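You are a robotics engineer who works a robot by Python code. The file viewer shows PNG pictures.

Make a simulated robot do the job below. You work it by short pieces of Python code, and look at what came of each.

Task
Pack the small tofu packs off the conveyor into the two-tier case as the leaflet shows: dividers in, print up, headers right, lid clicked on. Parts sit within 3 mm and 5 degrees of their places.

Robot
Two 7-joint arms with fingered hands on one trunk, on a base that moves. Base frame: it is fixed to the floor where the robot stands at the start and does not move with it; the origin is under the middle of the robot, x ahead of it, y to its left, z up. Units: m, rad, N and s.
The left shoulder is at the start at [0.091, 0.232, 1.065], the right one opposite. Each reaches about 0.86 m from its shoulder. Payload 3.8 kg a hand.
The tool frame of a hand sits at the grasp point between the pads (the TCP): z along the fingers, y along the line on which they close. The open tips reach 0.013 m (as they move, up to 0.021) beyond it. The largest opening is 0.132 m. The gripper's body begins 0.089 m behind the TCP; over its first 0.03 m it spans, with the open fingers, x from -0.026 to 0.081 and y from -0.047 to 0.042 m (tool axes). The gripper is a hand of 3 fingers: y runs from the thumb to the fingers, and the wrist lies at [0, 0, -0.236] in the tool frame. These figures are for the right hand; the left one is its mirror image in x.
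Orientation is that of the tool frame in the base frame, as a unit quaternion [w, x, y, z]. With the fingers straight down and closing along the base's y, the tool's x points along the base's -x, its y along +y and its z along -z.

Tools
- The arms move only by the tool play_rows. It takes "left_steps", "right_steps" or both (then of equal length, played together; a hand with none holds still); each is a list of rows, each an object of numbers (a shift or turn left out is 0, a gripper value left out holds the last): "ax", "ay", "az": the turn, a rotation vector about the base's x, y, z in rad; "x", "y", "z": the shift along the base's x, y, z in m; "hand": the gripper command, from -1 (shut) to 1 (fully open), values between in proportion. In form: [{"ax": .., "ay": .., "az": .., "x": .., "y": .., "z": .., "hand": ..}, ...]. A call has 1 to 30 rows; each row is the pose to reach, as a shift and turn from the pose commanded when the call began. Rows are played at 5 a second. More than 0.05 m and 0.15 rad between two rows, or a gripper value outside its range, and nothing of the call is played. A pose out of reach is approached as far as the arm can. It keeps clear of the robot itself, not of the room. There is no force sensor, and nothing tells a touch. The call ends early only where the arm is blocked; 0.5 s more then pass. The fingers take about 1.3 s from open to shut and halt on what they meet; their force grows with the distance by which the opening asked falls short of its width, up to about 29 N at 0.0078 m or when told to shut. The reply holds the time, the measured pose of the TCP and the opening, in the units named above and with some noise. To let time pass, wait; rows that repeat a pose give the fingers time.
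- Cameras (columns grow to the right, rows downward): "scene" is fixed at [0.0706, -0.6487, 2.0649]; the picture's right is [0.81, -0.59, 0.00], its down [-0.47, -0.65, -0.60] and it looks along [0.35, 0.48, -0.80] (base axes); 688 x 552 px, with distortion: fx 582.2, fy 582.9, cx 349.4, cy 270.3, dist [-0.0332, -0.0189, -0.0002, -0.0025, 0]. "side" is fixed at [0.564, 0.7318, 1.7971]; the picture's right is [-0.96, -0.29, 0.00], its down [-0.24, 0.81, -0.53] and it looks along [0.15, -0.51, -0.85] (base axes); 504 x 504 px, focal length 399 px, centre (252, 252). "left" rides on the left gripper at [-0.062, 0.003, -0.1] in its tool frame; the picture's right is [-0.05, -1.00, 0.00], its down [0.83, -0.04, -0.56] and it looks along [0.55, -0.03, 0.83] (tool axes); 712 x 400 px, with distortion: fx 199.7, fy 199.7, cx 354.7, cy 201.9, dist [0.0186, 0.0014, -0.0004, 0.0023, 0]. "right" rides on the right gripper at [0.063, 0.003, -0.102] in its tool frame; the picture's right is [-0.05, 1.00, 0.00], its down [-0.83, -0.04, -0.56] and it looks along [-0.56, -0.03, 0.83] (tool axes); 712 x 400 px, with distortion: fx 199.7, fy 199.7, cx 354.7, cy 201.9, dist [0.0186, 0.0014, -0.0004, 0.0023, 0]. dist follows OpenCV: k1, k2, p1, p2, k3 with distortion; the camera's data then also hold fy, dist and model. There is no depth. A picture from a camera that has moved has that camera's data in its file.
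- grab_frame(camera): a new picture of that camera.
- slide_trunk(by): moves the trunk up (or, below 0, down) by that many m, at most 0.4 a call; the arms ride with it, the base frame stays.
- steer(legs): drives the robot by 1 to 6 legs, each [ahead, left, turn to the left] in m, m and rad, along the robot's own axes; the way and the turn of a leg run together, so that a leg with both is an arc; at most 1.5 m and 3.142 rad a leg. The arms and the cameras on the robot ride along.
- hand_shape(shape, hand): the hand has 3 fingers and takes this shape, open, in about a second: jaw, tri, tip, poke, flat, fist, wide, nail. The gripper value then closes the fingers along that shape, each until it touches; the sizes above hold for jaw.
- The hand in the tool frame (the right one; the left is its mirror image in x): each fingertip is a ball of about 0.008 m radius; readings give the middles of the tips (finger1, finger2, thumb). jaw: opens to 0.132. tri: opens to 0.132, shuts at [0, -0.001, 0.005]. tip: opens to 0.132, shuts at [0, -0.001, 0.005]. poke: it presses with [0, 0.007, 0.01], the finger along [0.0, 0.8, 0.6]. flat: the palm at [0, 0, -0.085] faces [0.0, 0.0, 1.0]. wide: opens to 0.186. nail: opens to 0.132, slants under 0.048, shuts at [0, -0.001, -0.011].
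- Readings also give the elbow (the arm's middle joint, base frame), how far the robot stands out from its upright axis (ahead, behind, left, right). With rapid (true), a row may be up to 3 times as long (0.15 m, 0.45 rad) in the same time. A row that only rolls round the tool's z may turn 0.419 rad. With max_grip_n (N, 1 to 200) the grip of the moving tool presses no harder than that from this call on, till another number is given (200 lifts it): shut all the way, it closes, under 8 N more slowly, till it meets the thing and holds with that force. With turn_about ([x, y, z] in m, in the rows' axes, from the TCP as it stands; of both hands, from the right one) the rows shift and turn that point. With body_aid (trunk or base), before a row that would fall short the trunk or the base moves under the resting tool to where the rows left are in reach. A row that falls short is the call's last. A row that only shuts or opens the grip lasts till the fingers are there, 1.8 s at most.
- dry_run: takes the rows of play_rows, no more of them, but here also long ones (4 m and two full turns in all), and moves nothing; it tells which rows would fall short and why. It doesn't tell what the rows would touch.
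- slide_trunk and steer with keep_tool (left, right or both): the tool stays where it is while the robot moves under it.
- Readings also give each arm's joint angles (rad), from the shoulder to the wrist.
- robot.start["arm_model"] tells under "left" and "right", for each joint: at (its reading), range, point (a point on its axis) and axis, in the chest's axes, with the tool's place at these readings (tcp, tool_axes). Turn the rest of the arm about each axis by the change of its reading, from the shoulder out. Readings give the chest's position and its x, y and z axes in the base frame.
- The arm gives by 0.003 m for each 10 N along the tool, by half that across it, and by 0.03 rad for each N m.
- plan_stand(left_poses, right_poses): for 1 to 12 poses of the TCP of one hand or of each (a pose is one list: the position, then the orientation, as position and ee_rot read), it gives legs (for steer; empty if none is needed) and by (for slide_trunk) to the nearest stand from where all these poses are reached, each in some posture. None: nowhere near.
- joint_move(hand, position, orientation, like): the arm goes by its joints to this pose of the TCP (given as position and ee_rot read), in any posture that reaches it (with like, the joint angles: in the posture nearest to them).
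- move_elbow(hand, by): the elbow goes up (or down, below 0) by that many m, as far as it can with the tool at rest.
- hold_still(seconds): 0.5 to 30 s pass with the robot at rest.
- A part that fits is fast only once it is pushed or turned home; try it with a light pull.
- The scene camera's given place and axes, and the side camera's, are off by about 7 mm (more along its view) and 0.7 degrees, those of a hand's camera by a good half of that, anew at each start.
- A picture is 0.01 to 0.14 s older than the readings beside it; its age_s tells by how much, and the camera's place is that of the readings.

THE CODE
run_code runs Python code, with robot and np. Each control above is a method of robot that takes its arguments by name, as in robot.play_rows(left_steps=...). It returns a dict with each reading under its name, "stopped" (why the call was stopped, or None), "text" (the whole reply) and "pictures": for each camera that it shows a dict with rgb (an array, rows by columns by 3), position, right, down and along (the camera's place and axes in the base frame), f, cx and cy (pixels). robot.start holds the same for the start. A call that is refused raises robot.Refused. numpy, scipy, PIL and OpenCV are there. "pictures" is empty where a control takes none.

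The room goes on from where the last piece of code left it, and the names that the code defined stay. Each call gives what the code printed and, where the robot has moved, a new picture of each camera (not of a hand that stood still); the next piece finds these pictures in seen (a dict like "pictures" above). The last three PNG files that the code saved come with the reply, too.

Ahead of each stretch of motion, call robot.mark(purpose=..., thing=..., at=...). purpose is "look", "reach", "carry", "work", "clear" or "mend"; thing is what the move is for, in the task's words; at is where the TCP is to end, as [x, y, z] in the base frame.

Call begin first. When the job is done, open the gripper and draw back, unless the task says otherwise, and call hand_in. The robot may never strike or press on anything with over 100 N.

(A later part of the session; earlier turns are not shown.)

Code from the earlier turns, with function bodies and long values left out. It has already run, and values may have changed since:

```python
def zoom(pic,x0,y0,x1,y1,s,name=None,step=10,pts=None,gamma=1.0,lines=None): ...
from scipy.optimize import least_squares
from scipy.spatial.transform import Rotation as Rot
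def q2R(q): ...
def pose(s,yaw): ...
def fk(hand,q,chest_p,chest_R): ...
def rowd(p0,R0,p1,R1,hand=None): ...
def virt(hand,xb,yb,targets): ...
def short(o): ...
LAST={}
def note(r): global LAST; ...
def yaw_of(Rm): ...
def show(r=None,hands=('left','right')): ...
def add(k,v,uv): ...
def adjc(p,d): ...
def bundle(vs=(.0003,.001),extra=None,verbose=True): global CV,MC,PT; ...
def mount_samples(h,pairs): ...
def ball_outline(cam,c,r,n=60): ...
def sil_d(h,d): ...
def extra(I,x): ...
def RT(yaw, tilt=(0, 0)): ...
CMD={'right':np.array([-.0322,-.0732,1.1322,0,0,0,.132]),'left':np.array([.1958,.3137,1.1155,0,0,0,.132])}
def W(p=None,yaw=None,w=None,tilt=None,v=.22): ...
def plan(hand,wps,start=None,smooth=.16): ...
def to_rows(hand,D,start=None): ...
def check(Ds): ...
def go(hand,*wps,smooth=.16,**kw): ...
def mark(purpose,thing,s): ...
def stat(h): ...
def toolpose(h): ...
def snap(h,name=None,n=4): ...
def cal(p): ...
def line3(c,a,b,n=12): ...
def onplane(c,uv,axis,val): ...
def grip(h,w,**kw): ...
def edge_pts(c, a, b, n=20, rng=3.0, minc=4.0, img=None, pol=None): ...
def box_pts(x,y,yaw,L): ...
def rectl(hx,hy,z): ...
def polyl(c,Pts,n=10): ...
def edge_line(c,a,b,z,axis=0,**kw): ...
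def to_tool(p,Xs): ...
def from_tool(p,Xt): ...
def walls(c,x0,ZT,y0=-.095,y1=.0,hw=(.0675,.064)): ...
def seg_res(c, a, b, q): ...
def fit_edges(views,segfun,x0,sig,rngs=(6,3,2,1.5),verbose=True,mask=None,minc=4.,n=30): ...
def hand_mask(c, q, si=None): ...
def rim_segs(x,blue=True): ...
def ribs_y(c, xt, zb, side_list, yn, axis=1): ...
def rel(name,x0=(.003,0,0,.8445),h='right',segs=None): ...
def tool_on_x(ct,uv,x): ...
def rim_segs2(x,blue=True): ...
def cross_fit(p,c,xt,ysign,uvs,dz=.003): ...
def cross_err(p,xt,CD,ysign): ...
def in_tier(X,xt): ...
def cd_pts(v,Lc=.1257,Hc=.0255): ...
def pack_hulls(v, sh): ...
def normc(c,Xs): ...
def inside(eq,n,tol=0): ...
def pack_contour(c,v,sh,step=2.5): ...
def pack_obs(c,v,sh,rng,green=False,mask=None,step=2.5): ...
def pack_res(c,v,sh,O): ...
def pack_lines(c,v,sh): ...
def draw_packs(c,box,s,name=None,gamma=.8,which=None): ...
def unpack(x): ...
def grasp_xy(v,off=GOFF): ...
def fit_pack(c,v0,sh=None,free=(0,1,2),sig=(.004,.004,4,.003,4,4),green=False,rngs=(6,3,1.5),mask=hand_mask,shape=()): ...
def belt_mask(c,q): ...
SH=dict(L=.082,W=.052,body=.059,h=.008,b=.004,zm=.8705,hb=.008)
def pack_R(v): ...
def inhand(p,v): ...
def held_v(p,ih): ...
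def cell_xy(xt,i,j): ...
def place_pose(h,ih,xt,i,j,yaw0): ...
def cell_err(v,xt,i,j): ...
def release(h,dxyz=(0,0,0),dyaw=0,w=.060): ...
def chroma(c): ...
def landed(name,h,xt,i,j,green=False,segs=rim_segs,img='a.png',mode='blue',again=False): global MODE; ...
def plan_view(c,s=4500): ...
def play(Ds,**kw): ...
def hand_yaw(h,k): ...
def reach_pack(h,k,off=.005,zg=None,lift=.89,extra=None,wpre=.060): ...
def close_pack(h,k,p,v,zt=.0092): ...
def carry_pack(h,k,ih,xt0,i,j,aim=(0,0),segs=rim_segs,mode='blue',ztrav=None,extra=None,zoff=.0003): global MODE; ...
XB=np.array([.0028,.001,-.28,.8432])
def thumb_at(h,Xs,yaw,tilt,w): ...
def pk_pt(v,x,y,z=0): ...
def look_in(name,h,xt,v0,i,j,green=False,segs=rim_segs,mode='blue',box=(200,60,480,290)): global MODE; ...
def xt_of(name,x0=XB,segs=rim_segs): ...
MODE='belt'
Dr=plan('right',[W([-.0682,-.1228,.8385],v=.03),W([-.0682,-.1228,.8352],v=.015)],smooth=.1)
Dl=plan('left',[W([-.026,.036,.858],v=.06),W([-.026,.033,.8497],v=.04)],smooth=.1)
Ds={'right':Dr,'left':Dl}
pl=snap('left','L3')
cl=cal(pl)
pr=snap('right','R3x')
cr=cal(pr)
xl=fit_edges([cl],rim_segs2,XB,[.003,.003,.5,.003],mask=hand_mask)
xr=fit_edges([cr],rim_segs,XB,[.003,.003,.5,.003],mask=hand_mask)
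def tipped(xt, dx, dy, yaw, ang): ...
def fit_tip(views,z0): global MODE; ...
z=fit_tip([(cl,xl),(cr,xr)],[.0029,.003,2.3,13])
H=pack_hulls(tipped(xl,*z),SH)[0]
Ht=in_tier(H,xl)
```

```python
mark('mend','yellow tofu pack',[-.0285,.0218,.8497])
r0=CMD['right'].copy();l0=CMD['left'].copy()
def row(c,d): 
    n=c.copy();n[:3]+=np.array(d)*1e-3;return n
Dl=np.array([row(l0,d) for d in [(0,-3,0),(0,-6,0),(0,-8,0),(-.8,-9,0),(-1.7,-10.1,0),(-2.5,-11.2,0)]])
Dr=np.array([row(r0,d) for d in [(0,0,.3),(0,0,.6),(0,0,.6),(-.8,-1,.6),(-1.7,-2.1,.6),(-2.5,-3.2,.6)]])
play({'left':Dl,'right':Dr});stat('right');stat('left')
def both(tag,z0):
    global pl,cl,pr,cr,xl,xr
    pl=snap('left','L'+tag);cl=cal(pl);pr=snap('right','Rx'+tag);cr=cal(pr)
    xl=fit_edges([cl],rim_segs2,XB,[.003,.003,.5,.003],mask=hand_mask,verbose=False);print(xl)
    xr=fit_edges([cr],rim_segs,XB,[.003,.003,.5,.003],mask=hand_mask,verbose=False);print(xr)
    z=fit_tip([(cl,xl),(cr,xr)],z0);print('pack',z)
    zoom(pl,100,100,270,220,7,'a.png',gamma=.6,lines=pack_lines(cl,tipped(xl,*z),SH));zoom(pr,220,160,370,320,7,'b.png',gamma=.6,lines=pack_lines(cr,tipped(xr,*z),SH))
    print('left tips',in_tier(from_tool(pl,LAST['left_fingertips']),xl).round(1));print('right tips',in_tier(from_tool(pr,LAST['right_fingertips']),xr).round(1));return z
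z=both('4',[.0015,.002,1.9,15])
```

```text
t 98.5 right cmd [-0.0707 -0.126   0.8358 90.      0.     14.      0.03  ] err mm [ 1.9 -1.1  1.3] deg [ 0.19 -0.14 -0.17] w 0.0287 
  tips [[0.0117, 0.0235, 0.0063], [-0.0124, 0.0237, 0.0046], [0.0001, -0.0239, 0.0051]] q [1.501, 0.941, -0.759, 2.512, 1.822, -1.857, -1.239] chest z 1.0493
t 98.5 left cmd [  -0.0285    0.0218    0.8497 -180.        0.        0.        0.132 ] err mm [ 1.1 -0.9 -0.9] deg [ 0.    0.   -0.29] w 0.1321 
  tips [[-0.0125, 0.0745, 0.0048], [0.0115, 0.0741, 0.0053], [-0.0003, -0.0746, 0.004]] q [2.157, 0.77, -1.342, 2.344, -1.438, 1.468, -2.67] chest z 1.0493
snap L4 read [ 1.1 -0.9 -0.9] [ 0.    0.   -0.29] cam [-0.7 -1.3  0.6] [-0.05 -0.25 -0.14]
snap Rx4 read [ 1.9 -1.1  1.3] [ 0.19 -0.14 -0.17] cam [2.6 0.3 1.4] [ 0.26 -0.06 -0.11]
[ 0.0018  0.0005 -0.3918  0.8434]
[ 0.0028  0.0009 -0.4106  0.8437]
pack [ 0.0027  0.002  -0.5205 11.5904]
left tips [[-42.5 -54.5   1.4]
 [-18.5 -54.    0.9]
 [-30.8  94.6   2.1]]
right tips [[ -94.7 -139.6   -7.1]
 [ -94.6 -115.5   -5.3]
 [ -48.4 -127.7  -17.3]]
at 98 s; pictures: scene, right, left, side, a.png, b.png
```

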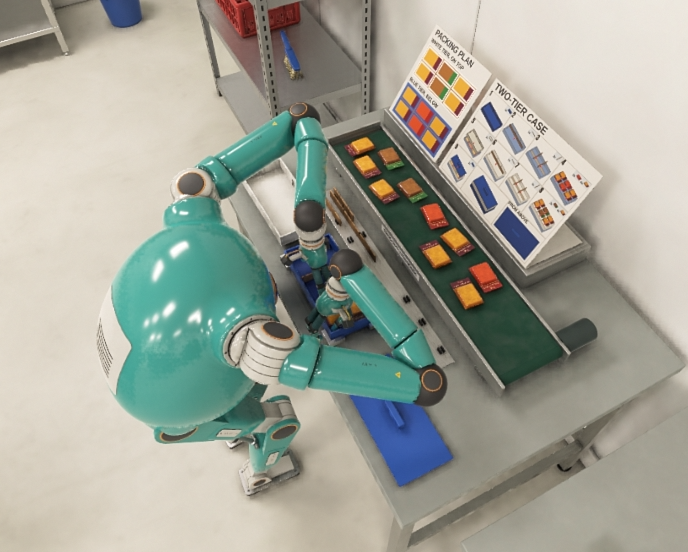

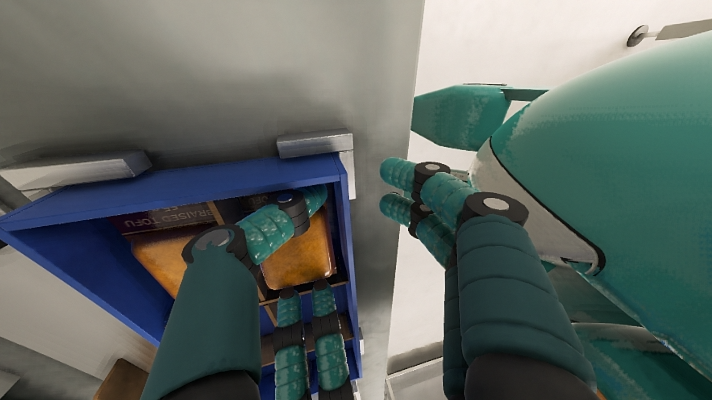

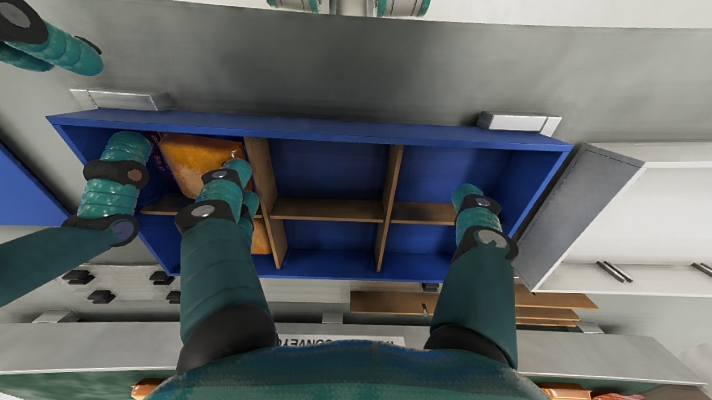

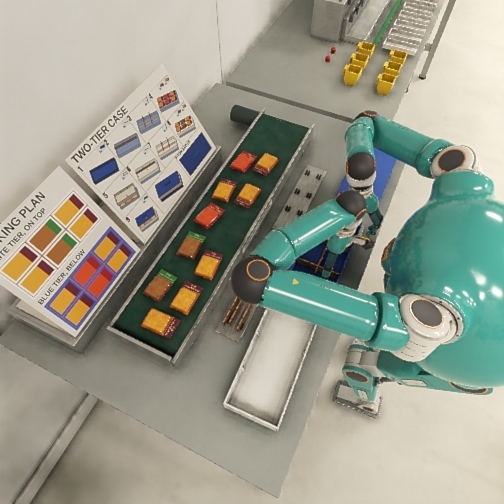

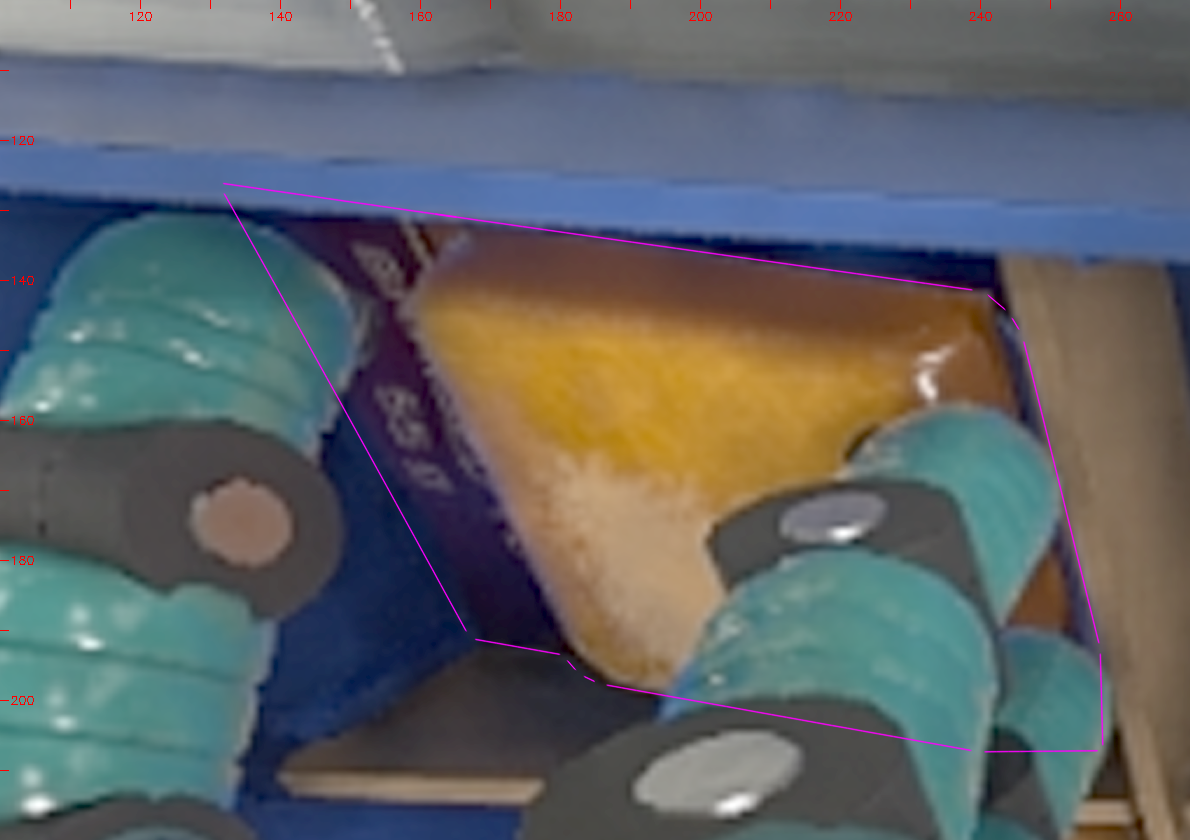

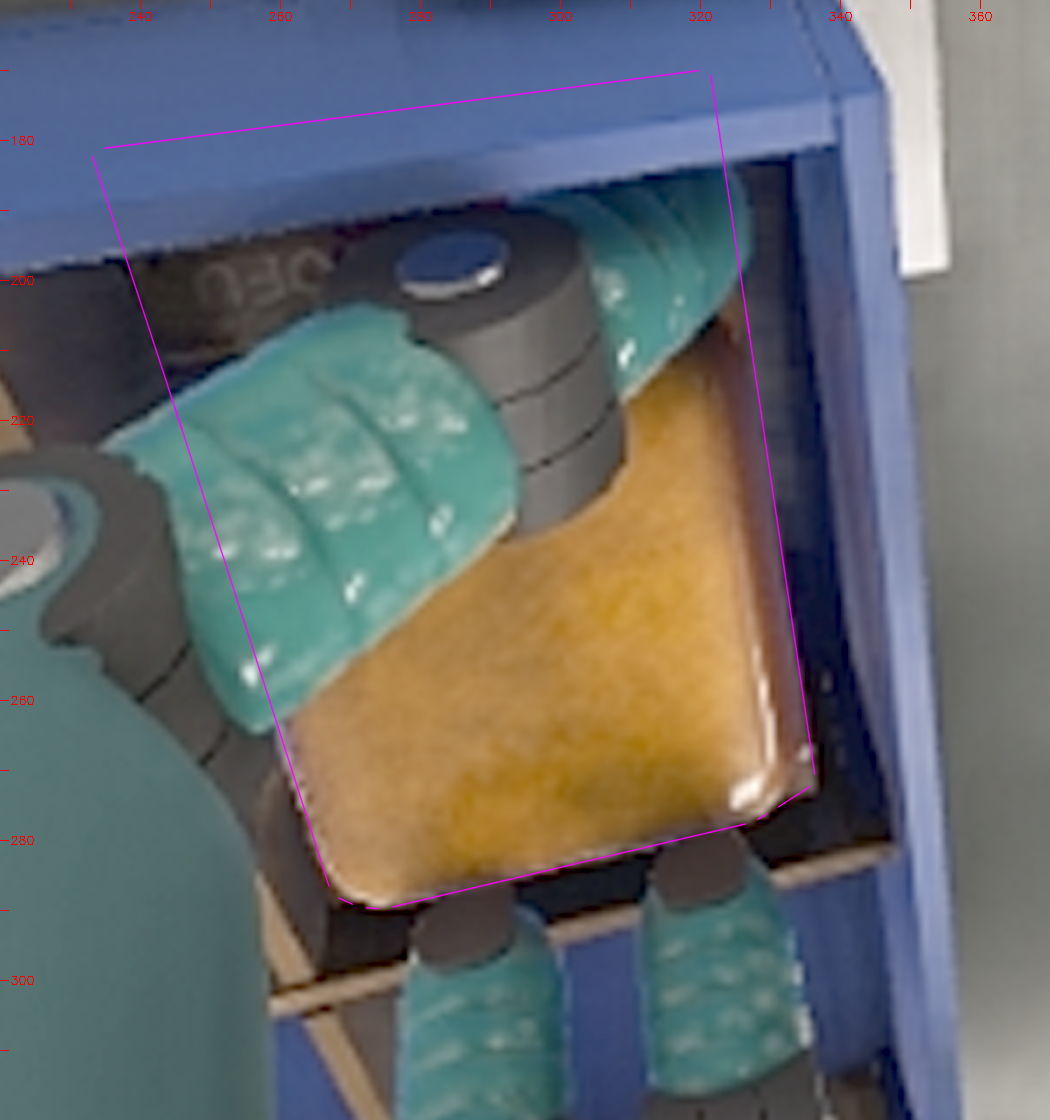

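```python
mark('mend','yellow tofu pack',[-.0315,.0198,.8497])
r0=CMD['right'].copy();l0=CMD['left'].copy()
Dl=np.array([row(l0,d) for d in [(-1,-.8,0),(-2,-1.5,0),(-3,-2.1,0)]])
Dr=np.array([row(r0,d) for d in [(-.8,-.5,-.2),(-1.6,-1,-.3),(-2.3,-1.4,-.3)]])
play({'left':Dl,'right':Dr});stat('right');stat('left')
z=both('5',[.001,.0005,-.5,12])
```

```text
t 99.5 right cmd [-0.073  -0.1274  0.8355 90.      0.     14.      0.03  ] err mm [0.9 0.5 2.3] deg [ 0.02  0.01 -0.15] w 0.0308 
  tips [[0.0117, 0.0235, 0.0063], [-0.0124, 0.0237, 0.0046], [0.0002, -0.0242, 0.0026]] q [1.4, 0.836, -0.634, 2.515, 1.817, -2.002, -1.196] chest z 1.0489
t 99.5 left cmd [  -0.0315    0.0197    0.8497 -180.        0.        0.        0.132 ] err mm [ 0.8  0.1 -0.4] deg [ 0.    0.   -0.18] w 0.1321 
  tips [[-0.0125, 0.0745, 0.0048], [0.0115, 0.0741, 0.0053], [-0.0003, -0.0746, 0.004]] q [2.162, 0.763, -1.342, 2.346, -1.435, 1.468, -2.662] chest z 1.0489
snap L5 read [ 0.8  0.1 -0.4] [ 0.    0.   -0.18] cam [-0.  -0.   0.2] [-0.02 -0.1  -0.1 ]
snap Rx5 read [0.9 0.5 2.3] [ 0.02  0.01 -0.15] cam [2.6 0.3 2. ] [ 0.22 -0.03  0.03]
[ 0.0011  0.0009 -0.3679  0.8433]
[ 0.0019  0.0019 -0.3755  0.844 ]
pack [ 0.0028  0.0015 -0.7889  4.733 ]
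left tips [[-44.5 -55.9   1.5]
 [-20.6 -55.4   1.1]
 [-32.9  93.2   2.3]]
right tips [[ -96.6 -141.3   -6.8]
 [ -96.5 -117.2   -5. ]
 [ -49.5 -129.5  -14.7]]
at 100 s; pictures: scene, side, a.png, b.png
```

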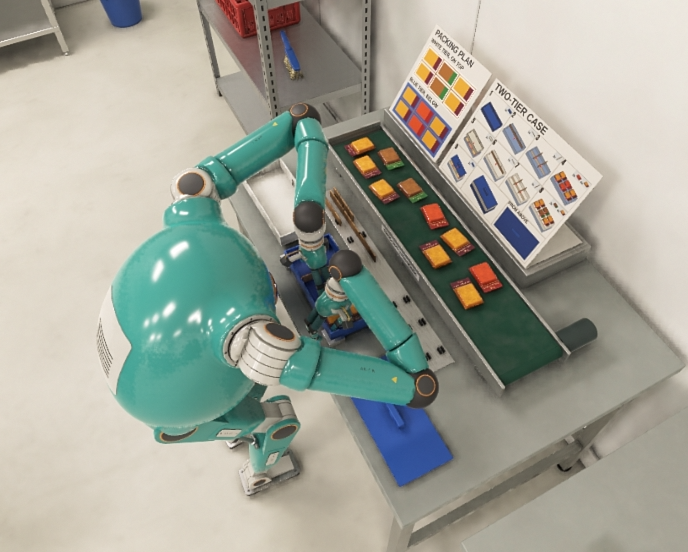

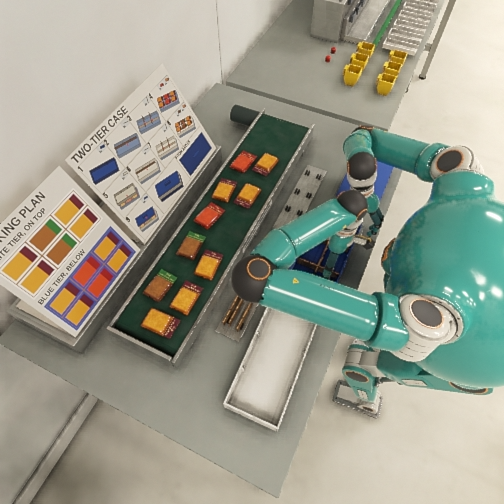

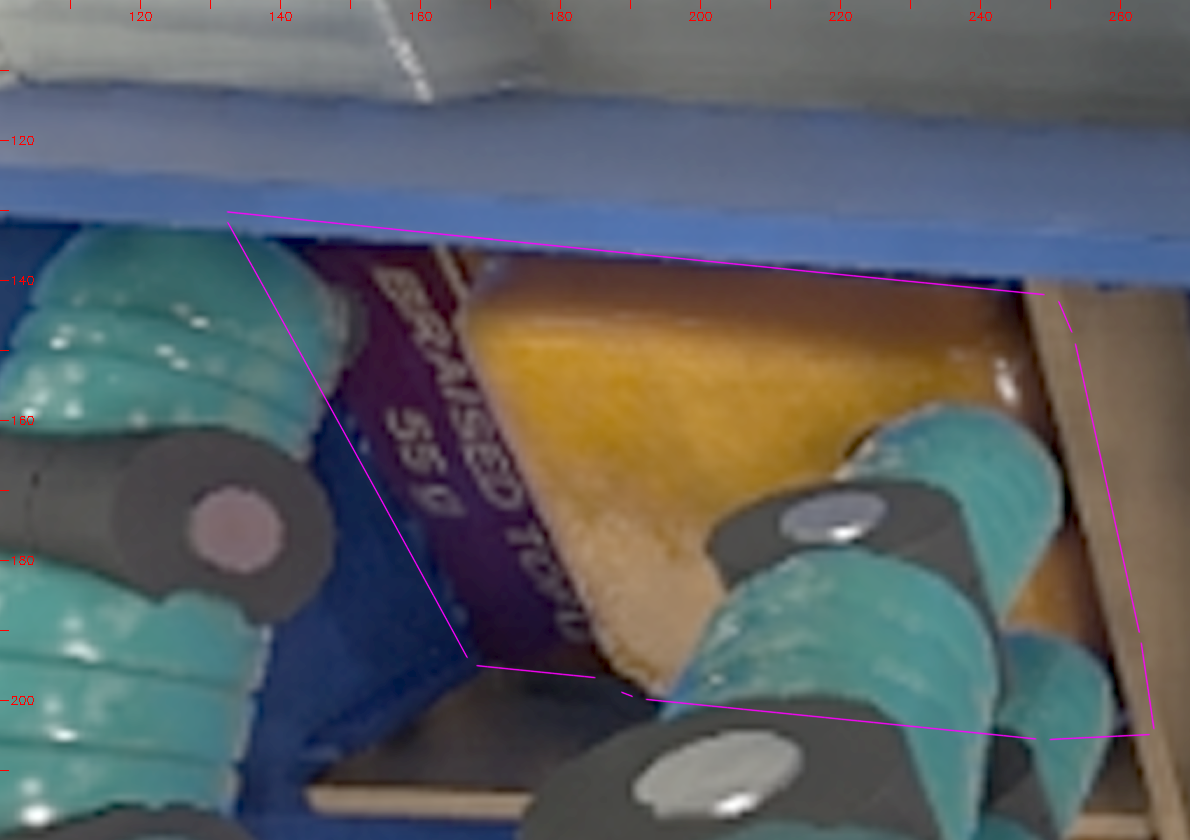

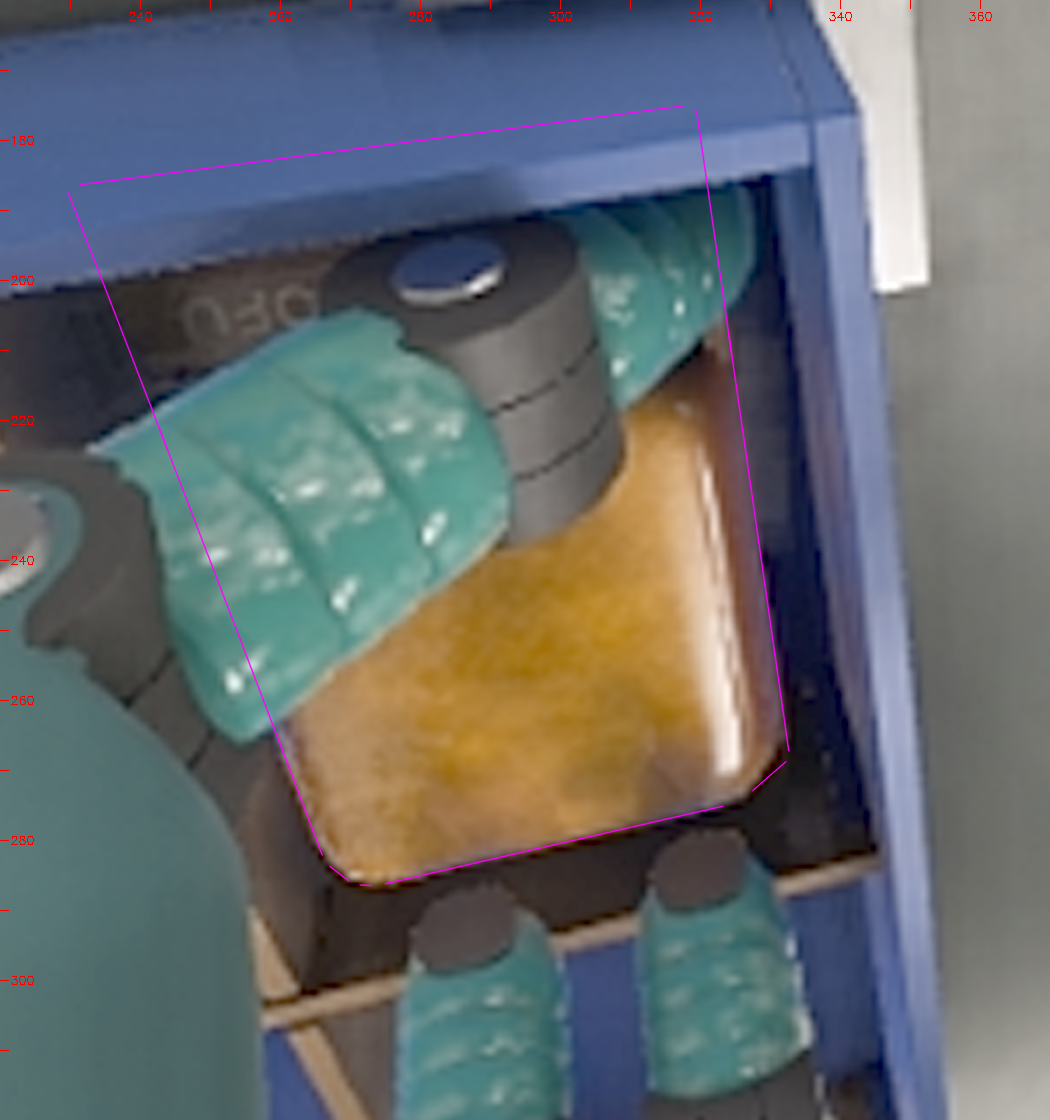

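```python
l0=CMD['left'].copy();r0=CMD['right'].copy()
lt=l0[:3]+np.array([.0492,-.0112,-.0006]);rt=np.array([-.0660,-.1235,.8354])
mark('mend','yellow tofu pack',lt)
Dl=plan('left',[W(l0[:3]+[.008,0,.003],v=.06),W(lt+[-.004,0,.0035],v=.08),W(lt,v=.03)],smooth=.1)
Dr=plan('right',[W([-.072,-.1255,.8395],v=.03),W([rt[0],rt[1],.8395],v=.012),W(rt,v=.008)],smooth=.1)
print(len(Dl),len(Dr))
Ds={'right':Dr,'left':Dl};check(Ds);play(Ds);stat('right');stat('left')
z=both('6',[.0028,.0015,-.8,14])
```

```text
6 8
t 101.4 right cmd [-0.066  -0.1235  0.8354 90.      0.     14.      0.03  ] err mm [ 1.6 -0.8 -0.1] deg [ 0.04 -0.14 -0.08] w 0.03 
  tips [[0.0117, 0.0235, 0.0063], [-0.0124, 0.0237, 0.0046], [0.0004, -0.0237, 0.004]] q [1.545, 0.965, -0.81, 2.496, 1.822, -1.817, -1.262] chest z 1.0482
t 101.4 left cmd [   0.0177    0.0085    0.8491 -180.        0.        0.        0.132 ] err mm [ 1.2 -0.5 -0.6] deg [ 0.    0.   -0.29] w 0.1321 
  tips [[-0.0125, 0.0745, 0.0048], [0.0115, 0.0741, 0.0053], [-0.0003, -0.0746, 0.004]] q [2.142, 0.773, -1.353, 2.187, -1.443, 1.484, -2.836] chest z 1.0482
snap L6 read [ 1.2 -0.5 -0.6] [ 0.    0.   -0.29] cam [ 1.   0.8 -0. ] [-0.03 -0.06 -0.09]
snap Rx6 read [ 1.6 -0.8 -0.1] [ 0.04 -0.14 -0.08] cam [ 1.7  0.1 -0.1] [ 0.23 -0.05  0.07]
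[ 0.0045  0.0007 -0.3932  0.8435]
[ 0.0024  0.0013 -0.3074  0.8431]
pack [ 0.0031  0.0034 -2.2849 15.9094]
left tips [[  2.  -66.5   0.5]
 [ 26.  -66.   -0. ]
 [ 13.7  82.7   1.2]]
right tips [[ -90.4 -137.3   -8.3]
 [ -90.3 -113.2   -6.5]
 [ -44.  -125.7  -17.4]]
at 102 s; pictures: scene, right, left, side, a.png, b.png
```

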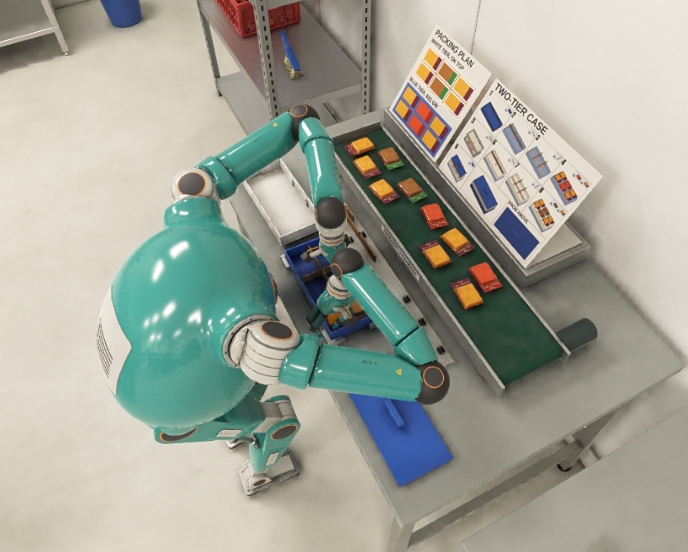

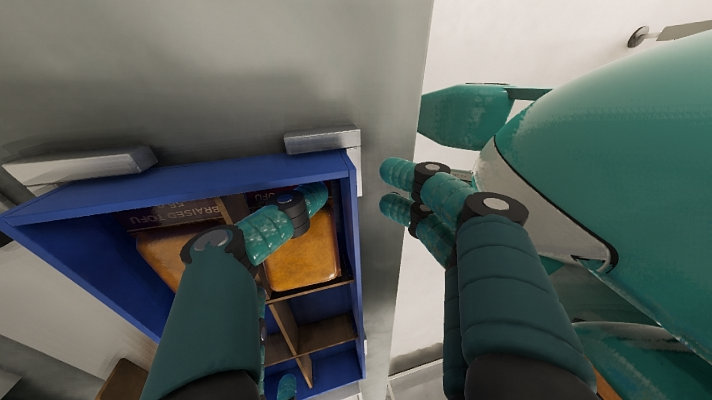

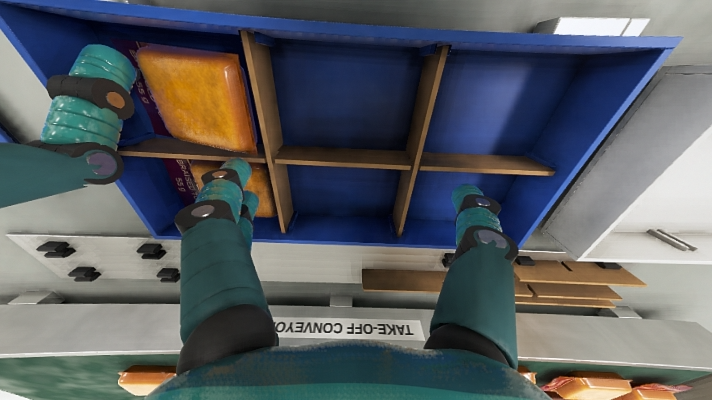

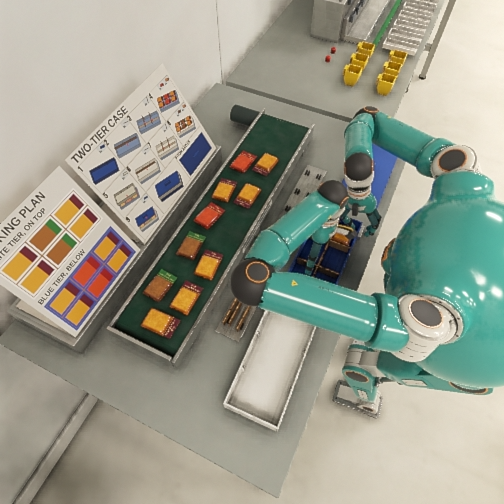

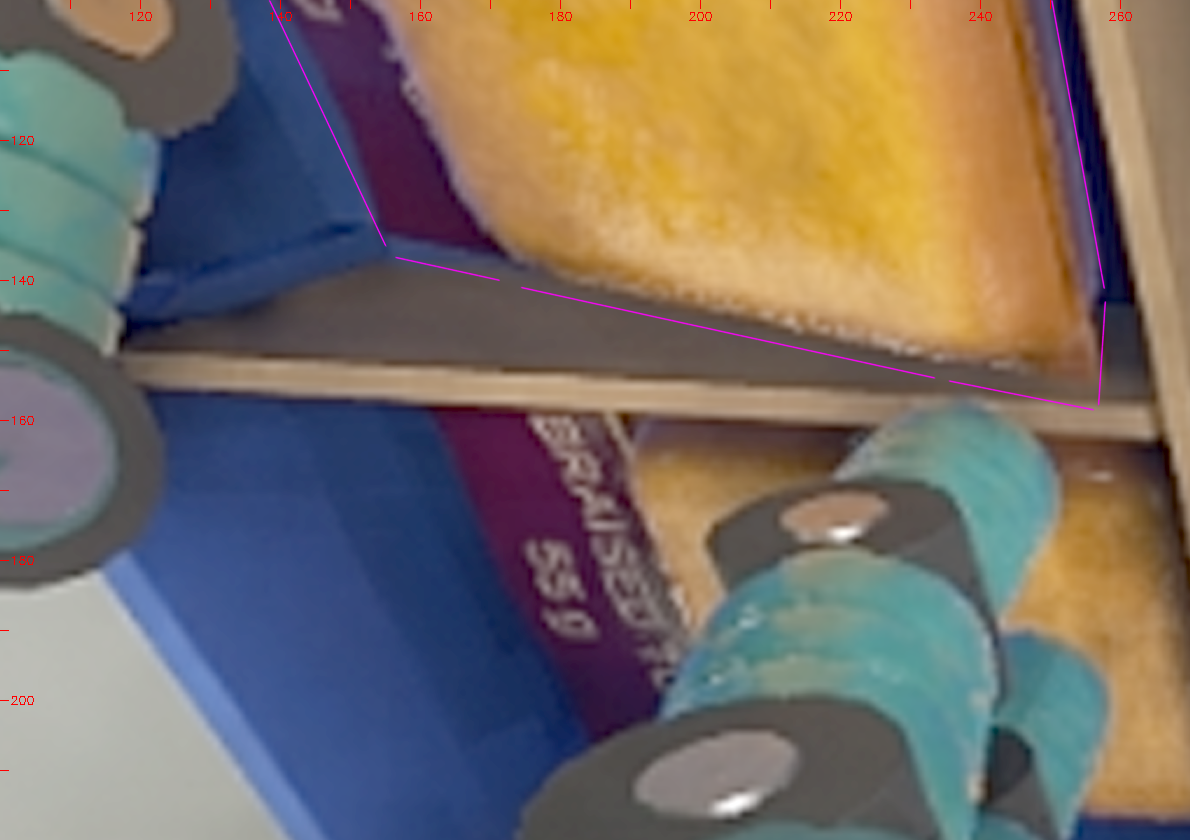

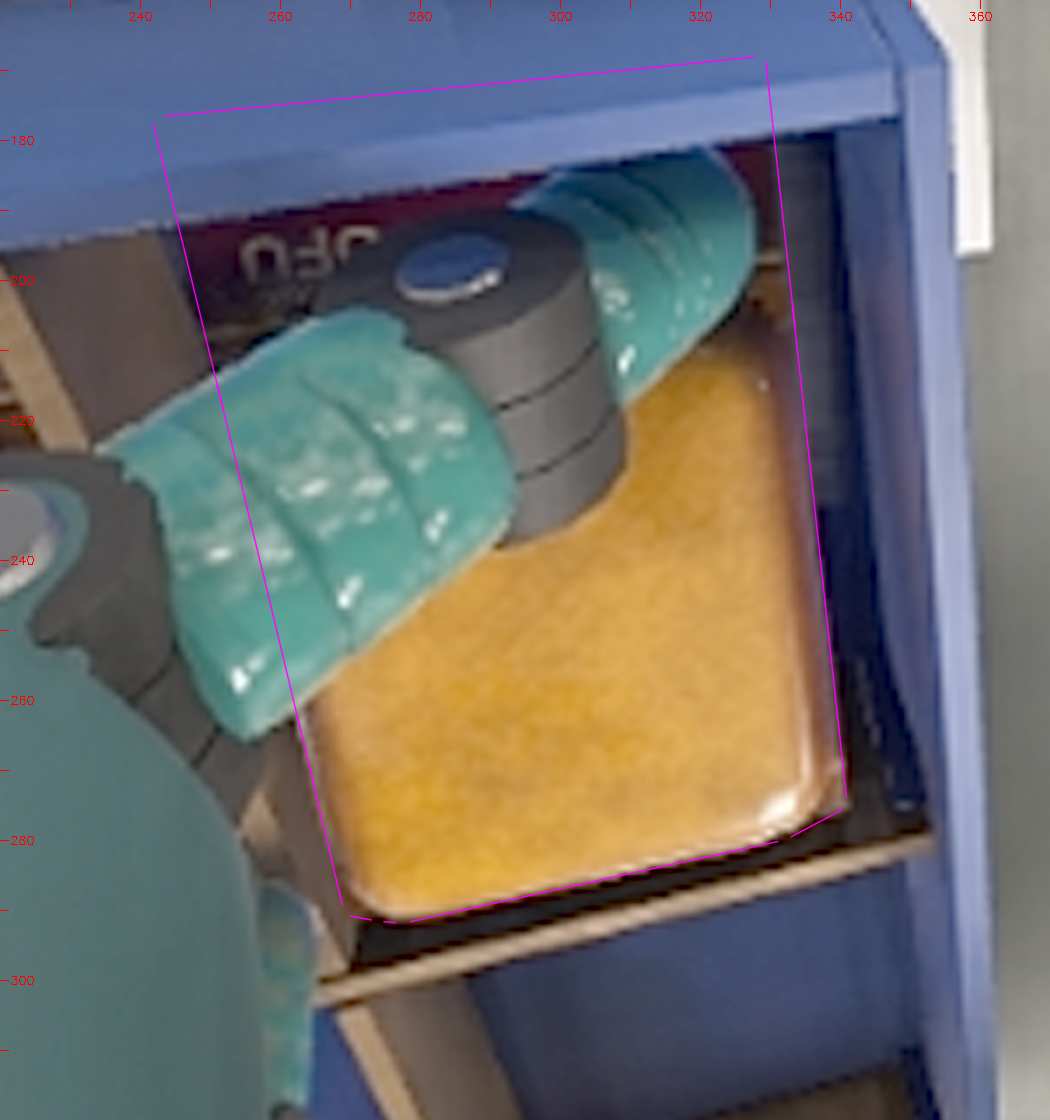

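```python
for z0 in ([.0005,.002,0,15],[.001,.0015,1,15]):
    print(fit_tip([(cl,xl),(cr,xr)],z0),fit_tip([(cl,xl)],z0),fit_tip([(cr,xr)],z0))
z=fit_tip([(cl,xl),(cr,xr)],[.0005,.002,0,15])
def grid_lines(c,xt):
    L=[]
    for s in(-1.5,1.5):
        L+=polyl(c,box_pts(xt[0],xt[1],xt[2],[[s*1e-3,-.141,xt[3]-.0083],[s*1e-3,.141,xt[3]-.0083]]),60)
        for yy in(-.0475,.0475):L+=polyl(c,box_pts(xt[0],xt[1],xt[2],[[-.0635,yy+s*1e-3,xt[3]-.0083],[.0635,yy+s*1e-3,xt[3]-.0083]]),40)
    return L+sum([polyl(c,[a_,b_],60) for a_,b_,_ in rim_segs(xt)],[])
zoom(pl,90,10,290,180,6,'a.png',gamma=.6,lines=pack_lines(cl,tipped(xl,*z),SH)+grid_lines(cl,xl));zoom(pr,220,160,370,320,7,'b.png',gamma=.6,lines=pack_lines(cr,tipped(xr,*z),SH)+grid_lines(cr,xr))
zoom(pl,0,0,712,300,2,'c.png',gamma=.6,lines=grid_lines(cl,xl))
```

```text
[ 0.0007  0.0035 -2.0416 16.0435] [ 0.0007  0.0039 -1.9849 16.6906] [-0.0006  0.0008 -3.1881 21.6723]
[ 0.0007  0.0035 -1.9868 16.03  ] [ 0.0007  0.0039 -1.9822 16.6856] [ 0.003   0.0061 -1.8317 11.5549]
at 102 s; pictures: a.png, b.png, c.png
```

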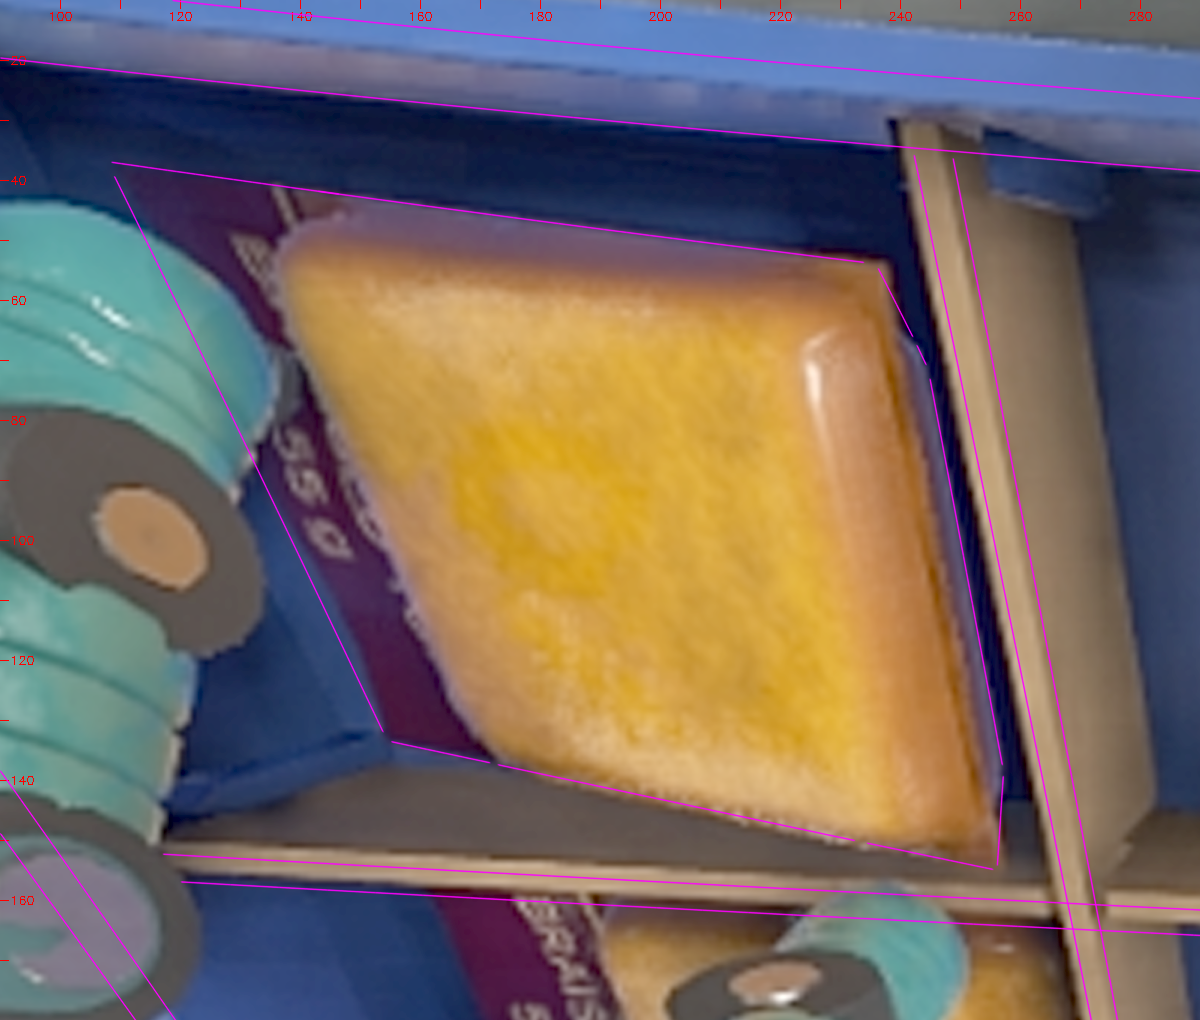

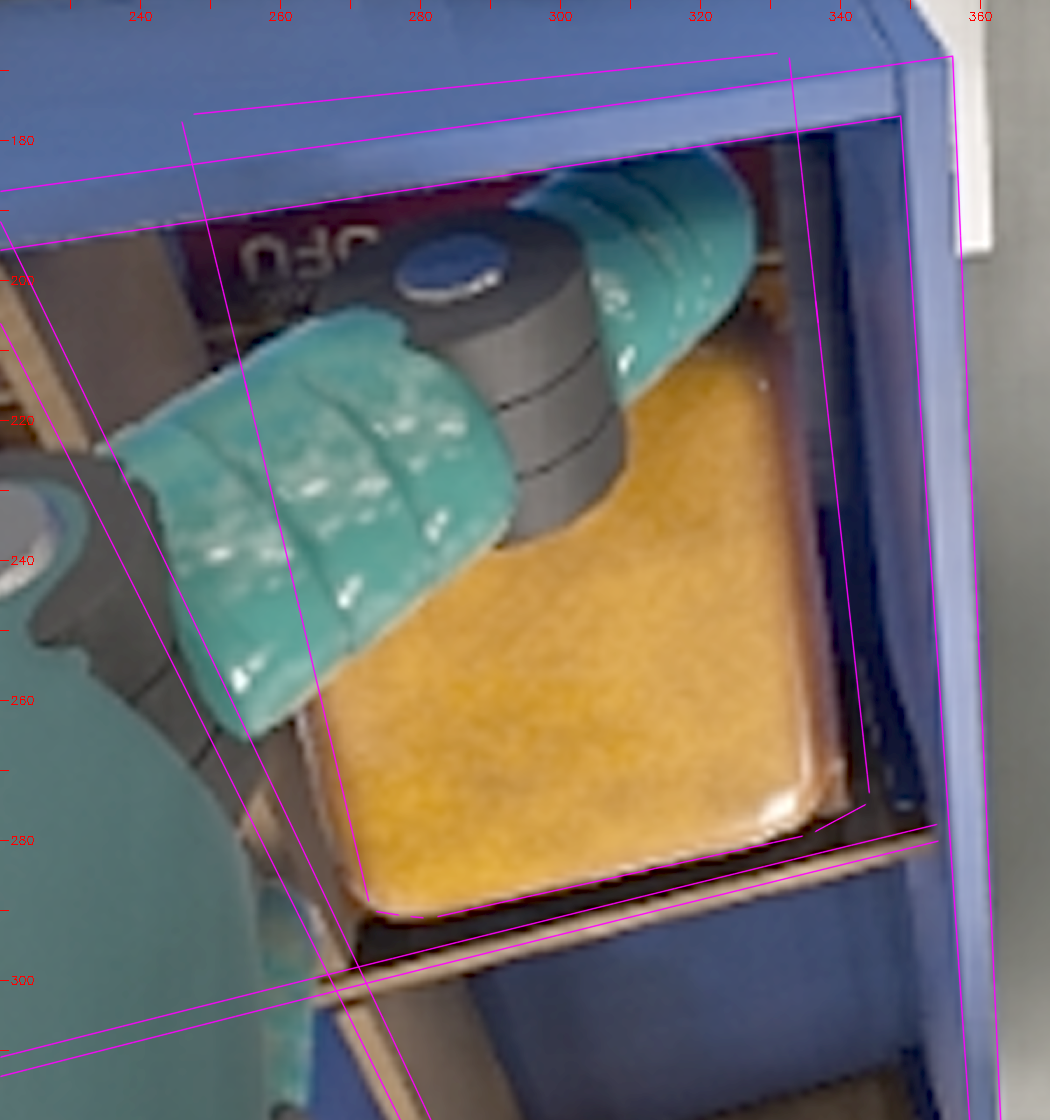

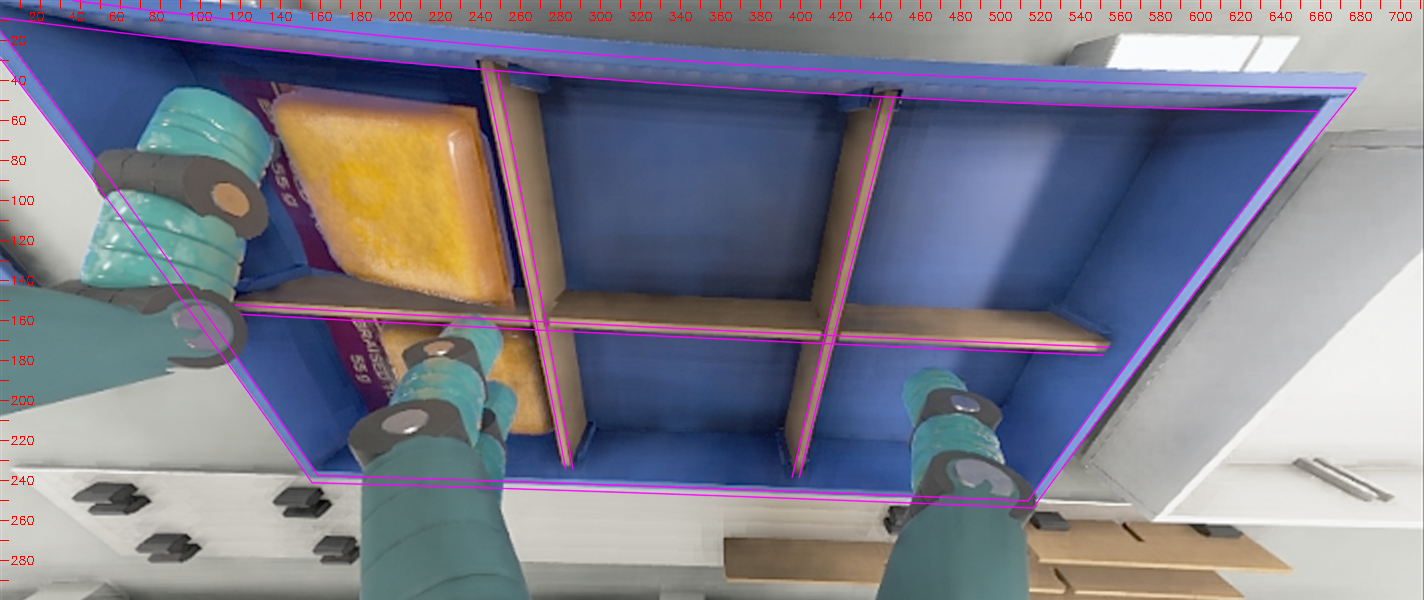

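```python
def rim_segs3(x,blue=True):
    S=rim_segs(x,blue);return [S[k] for k in (0,1,2,3,4,5,6,7)]
for x0 in ([.002,.0007,-.38,.8434],[.001,.0007,-.38,.8434]):
    for sg in (rim_segs2,rim_segs):
        print(fit_edges([cl],sg,x0,[.003,.003,.5,.003],mask=hand_mask,rngs=(2.5,1.5,1.5)))
xl=fit_edges([cl],rim_segs2,[.002,.0007,-.38,.8434],[.003,.003,.5,.003],mask=hand_mask,rngs=(2.5,1.5,1.5))
z=fit_tip([(cl,xl),(cr,xr)],[.003,.003,-2,16]);print(z)
zoom(pl,90,10,290,180,6,'a.png',gamma=.6,lines=pack_lines(cl,tipped(xl,*z),SH)+grid_lines(cl,xl))
zoom(pl,0,0,712,300,2,'c.png',gamma=.6,lines=grid_lines(cl,xl))
print('left tips',in_tier(from_tool(pl,LAST['left_fingertips']),xl).round(1))
H=pack_hulls(tipped(xl,*z),SH)[0];Ht=in_tier(H,xl);print(Ht[np.argsort(-Ht[:,1])[:16]].round(1))
```

```text
segs [(0, 18, -0.0), (1, 15, 0.1), (2, 29, 0.1), (3, 18, -0.28), (4, 17, -0.04), (5, 28, -0.09), (6, 28, -0.05)]
[ 0.0018  0.0007 -0.3712  0.8436]
  segs [(0, 18, 0.1), (1, 16, 0.07), (2, 23, 0.19), (3, 29, 0.1), (4, 18, -0.18), (5, 17, -0.05), (6, 24, -0.24), (7, 29, -0.06)]
[ 0.002   0.0007 -0.4537  0.8435]
  segs [(0, 18, -0.0), (1, 15, 0.1), (2, 29, 0.1), (3, 18, -0.27), (4, 17, -0.05), (5, 28, -0.1), (6, 28, -0.05)]
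[ 0.0018  0.0007 -0.3733  0.8436]
  segs [(0, 18, 0.1), (1, 16, 0.05), (2, 23, 0.24), (3, 29, 0.1), (4, 18, -0.16), (5, 17, -0.09), (6, 29, -0.37), (7, 28, -0.06)]
[ 0.0019  0.0007 -0.43    0.8435]
  segs [(0, 18, -0.0), (1, 15, 0.1), (2, 29, 0.1), (3, 18, -0.28), (4, 17, -0.04), (5, 28, -0.09), (6, 28, -0.05)]
[ 0.0033  0.0034 -1.9501 15.8747]
left tips [[  4.7 -66.5   0.4]
 [ 28.7 -66.   -0.1]
 [ 16.5  82.7   1.2]]
[[ -53.9  -54.4   -9.3]
 [  -2.   -56.2   -9.3]
 [ -46.5  -56.5  -19.2]
 [ -48.6  -57.3  -19.5]
 [  -9.5  -57.8  -19.2]
 [  -7.4  -58.7  -19.5]
 [ -49.6  -59.3  -20. ]
 [  -6.6  -60.8  -20. ]
 [ -46.7  -61.4   -1.9]
 [ -48.8  -62.2   -2.2]
 [  -9.7  -62.7   -1.9]
 [  -7.6  -63.6   -2.2]
 [ -49.8  -64.2   -2.7]
 [  -6.8  -65.7   -2.7]
 [ -51.1 -103.3  -32.6]
 [  -8.1 -104.8  -32.6]]
at 102 s; pictures: a.png, c.png
```

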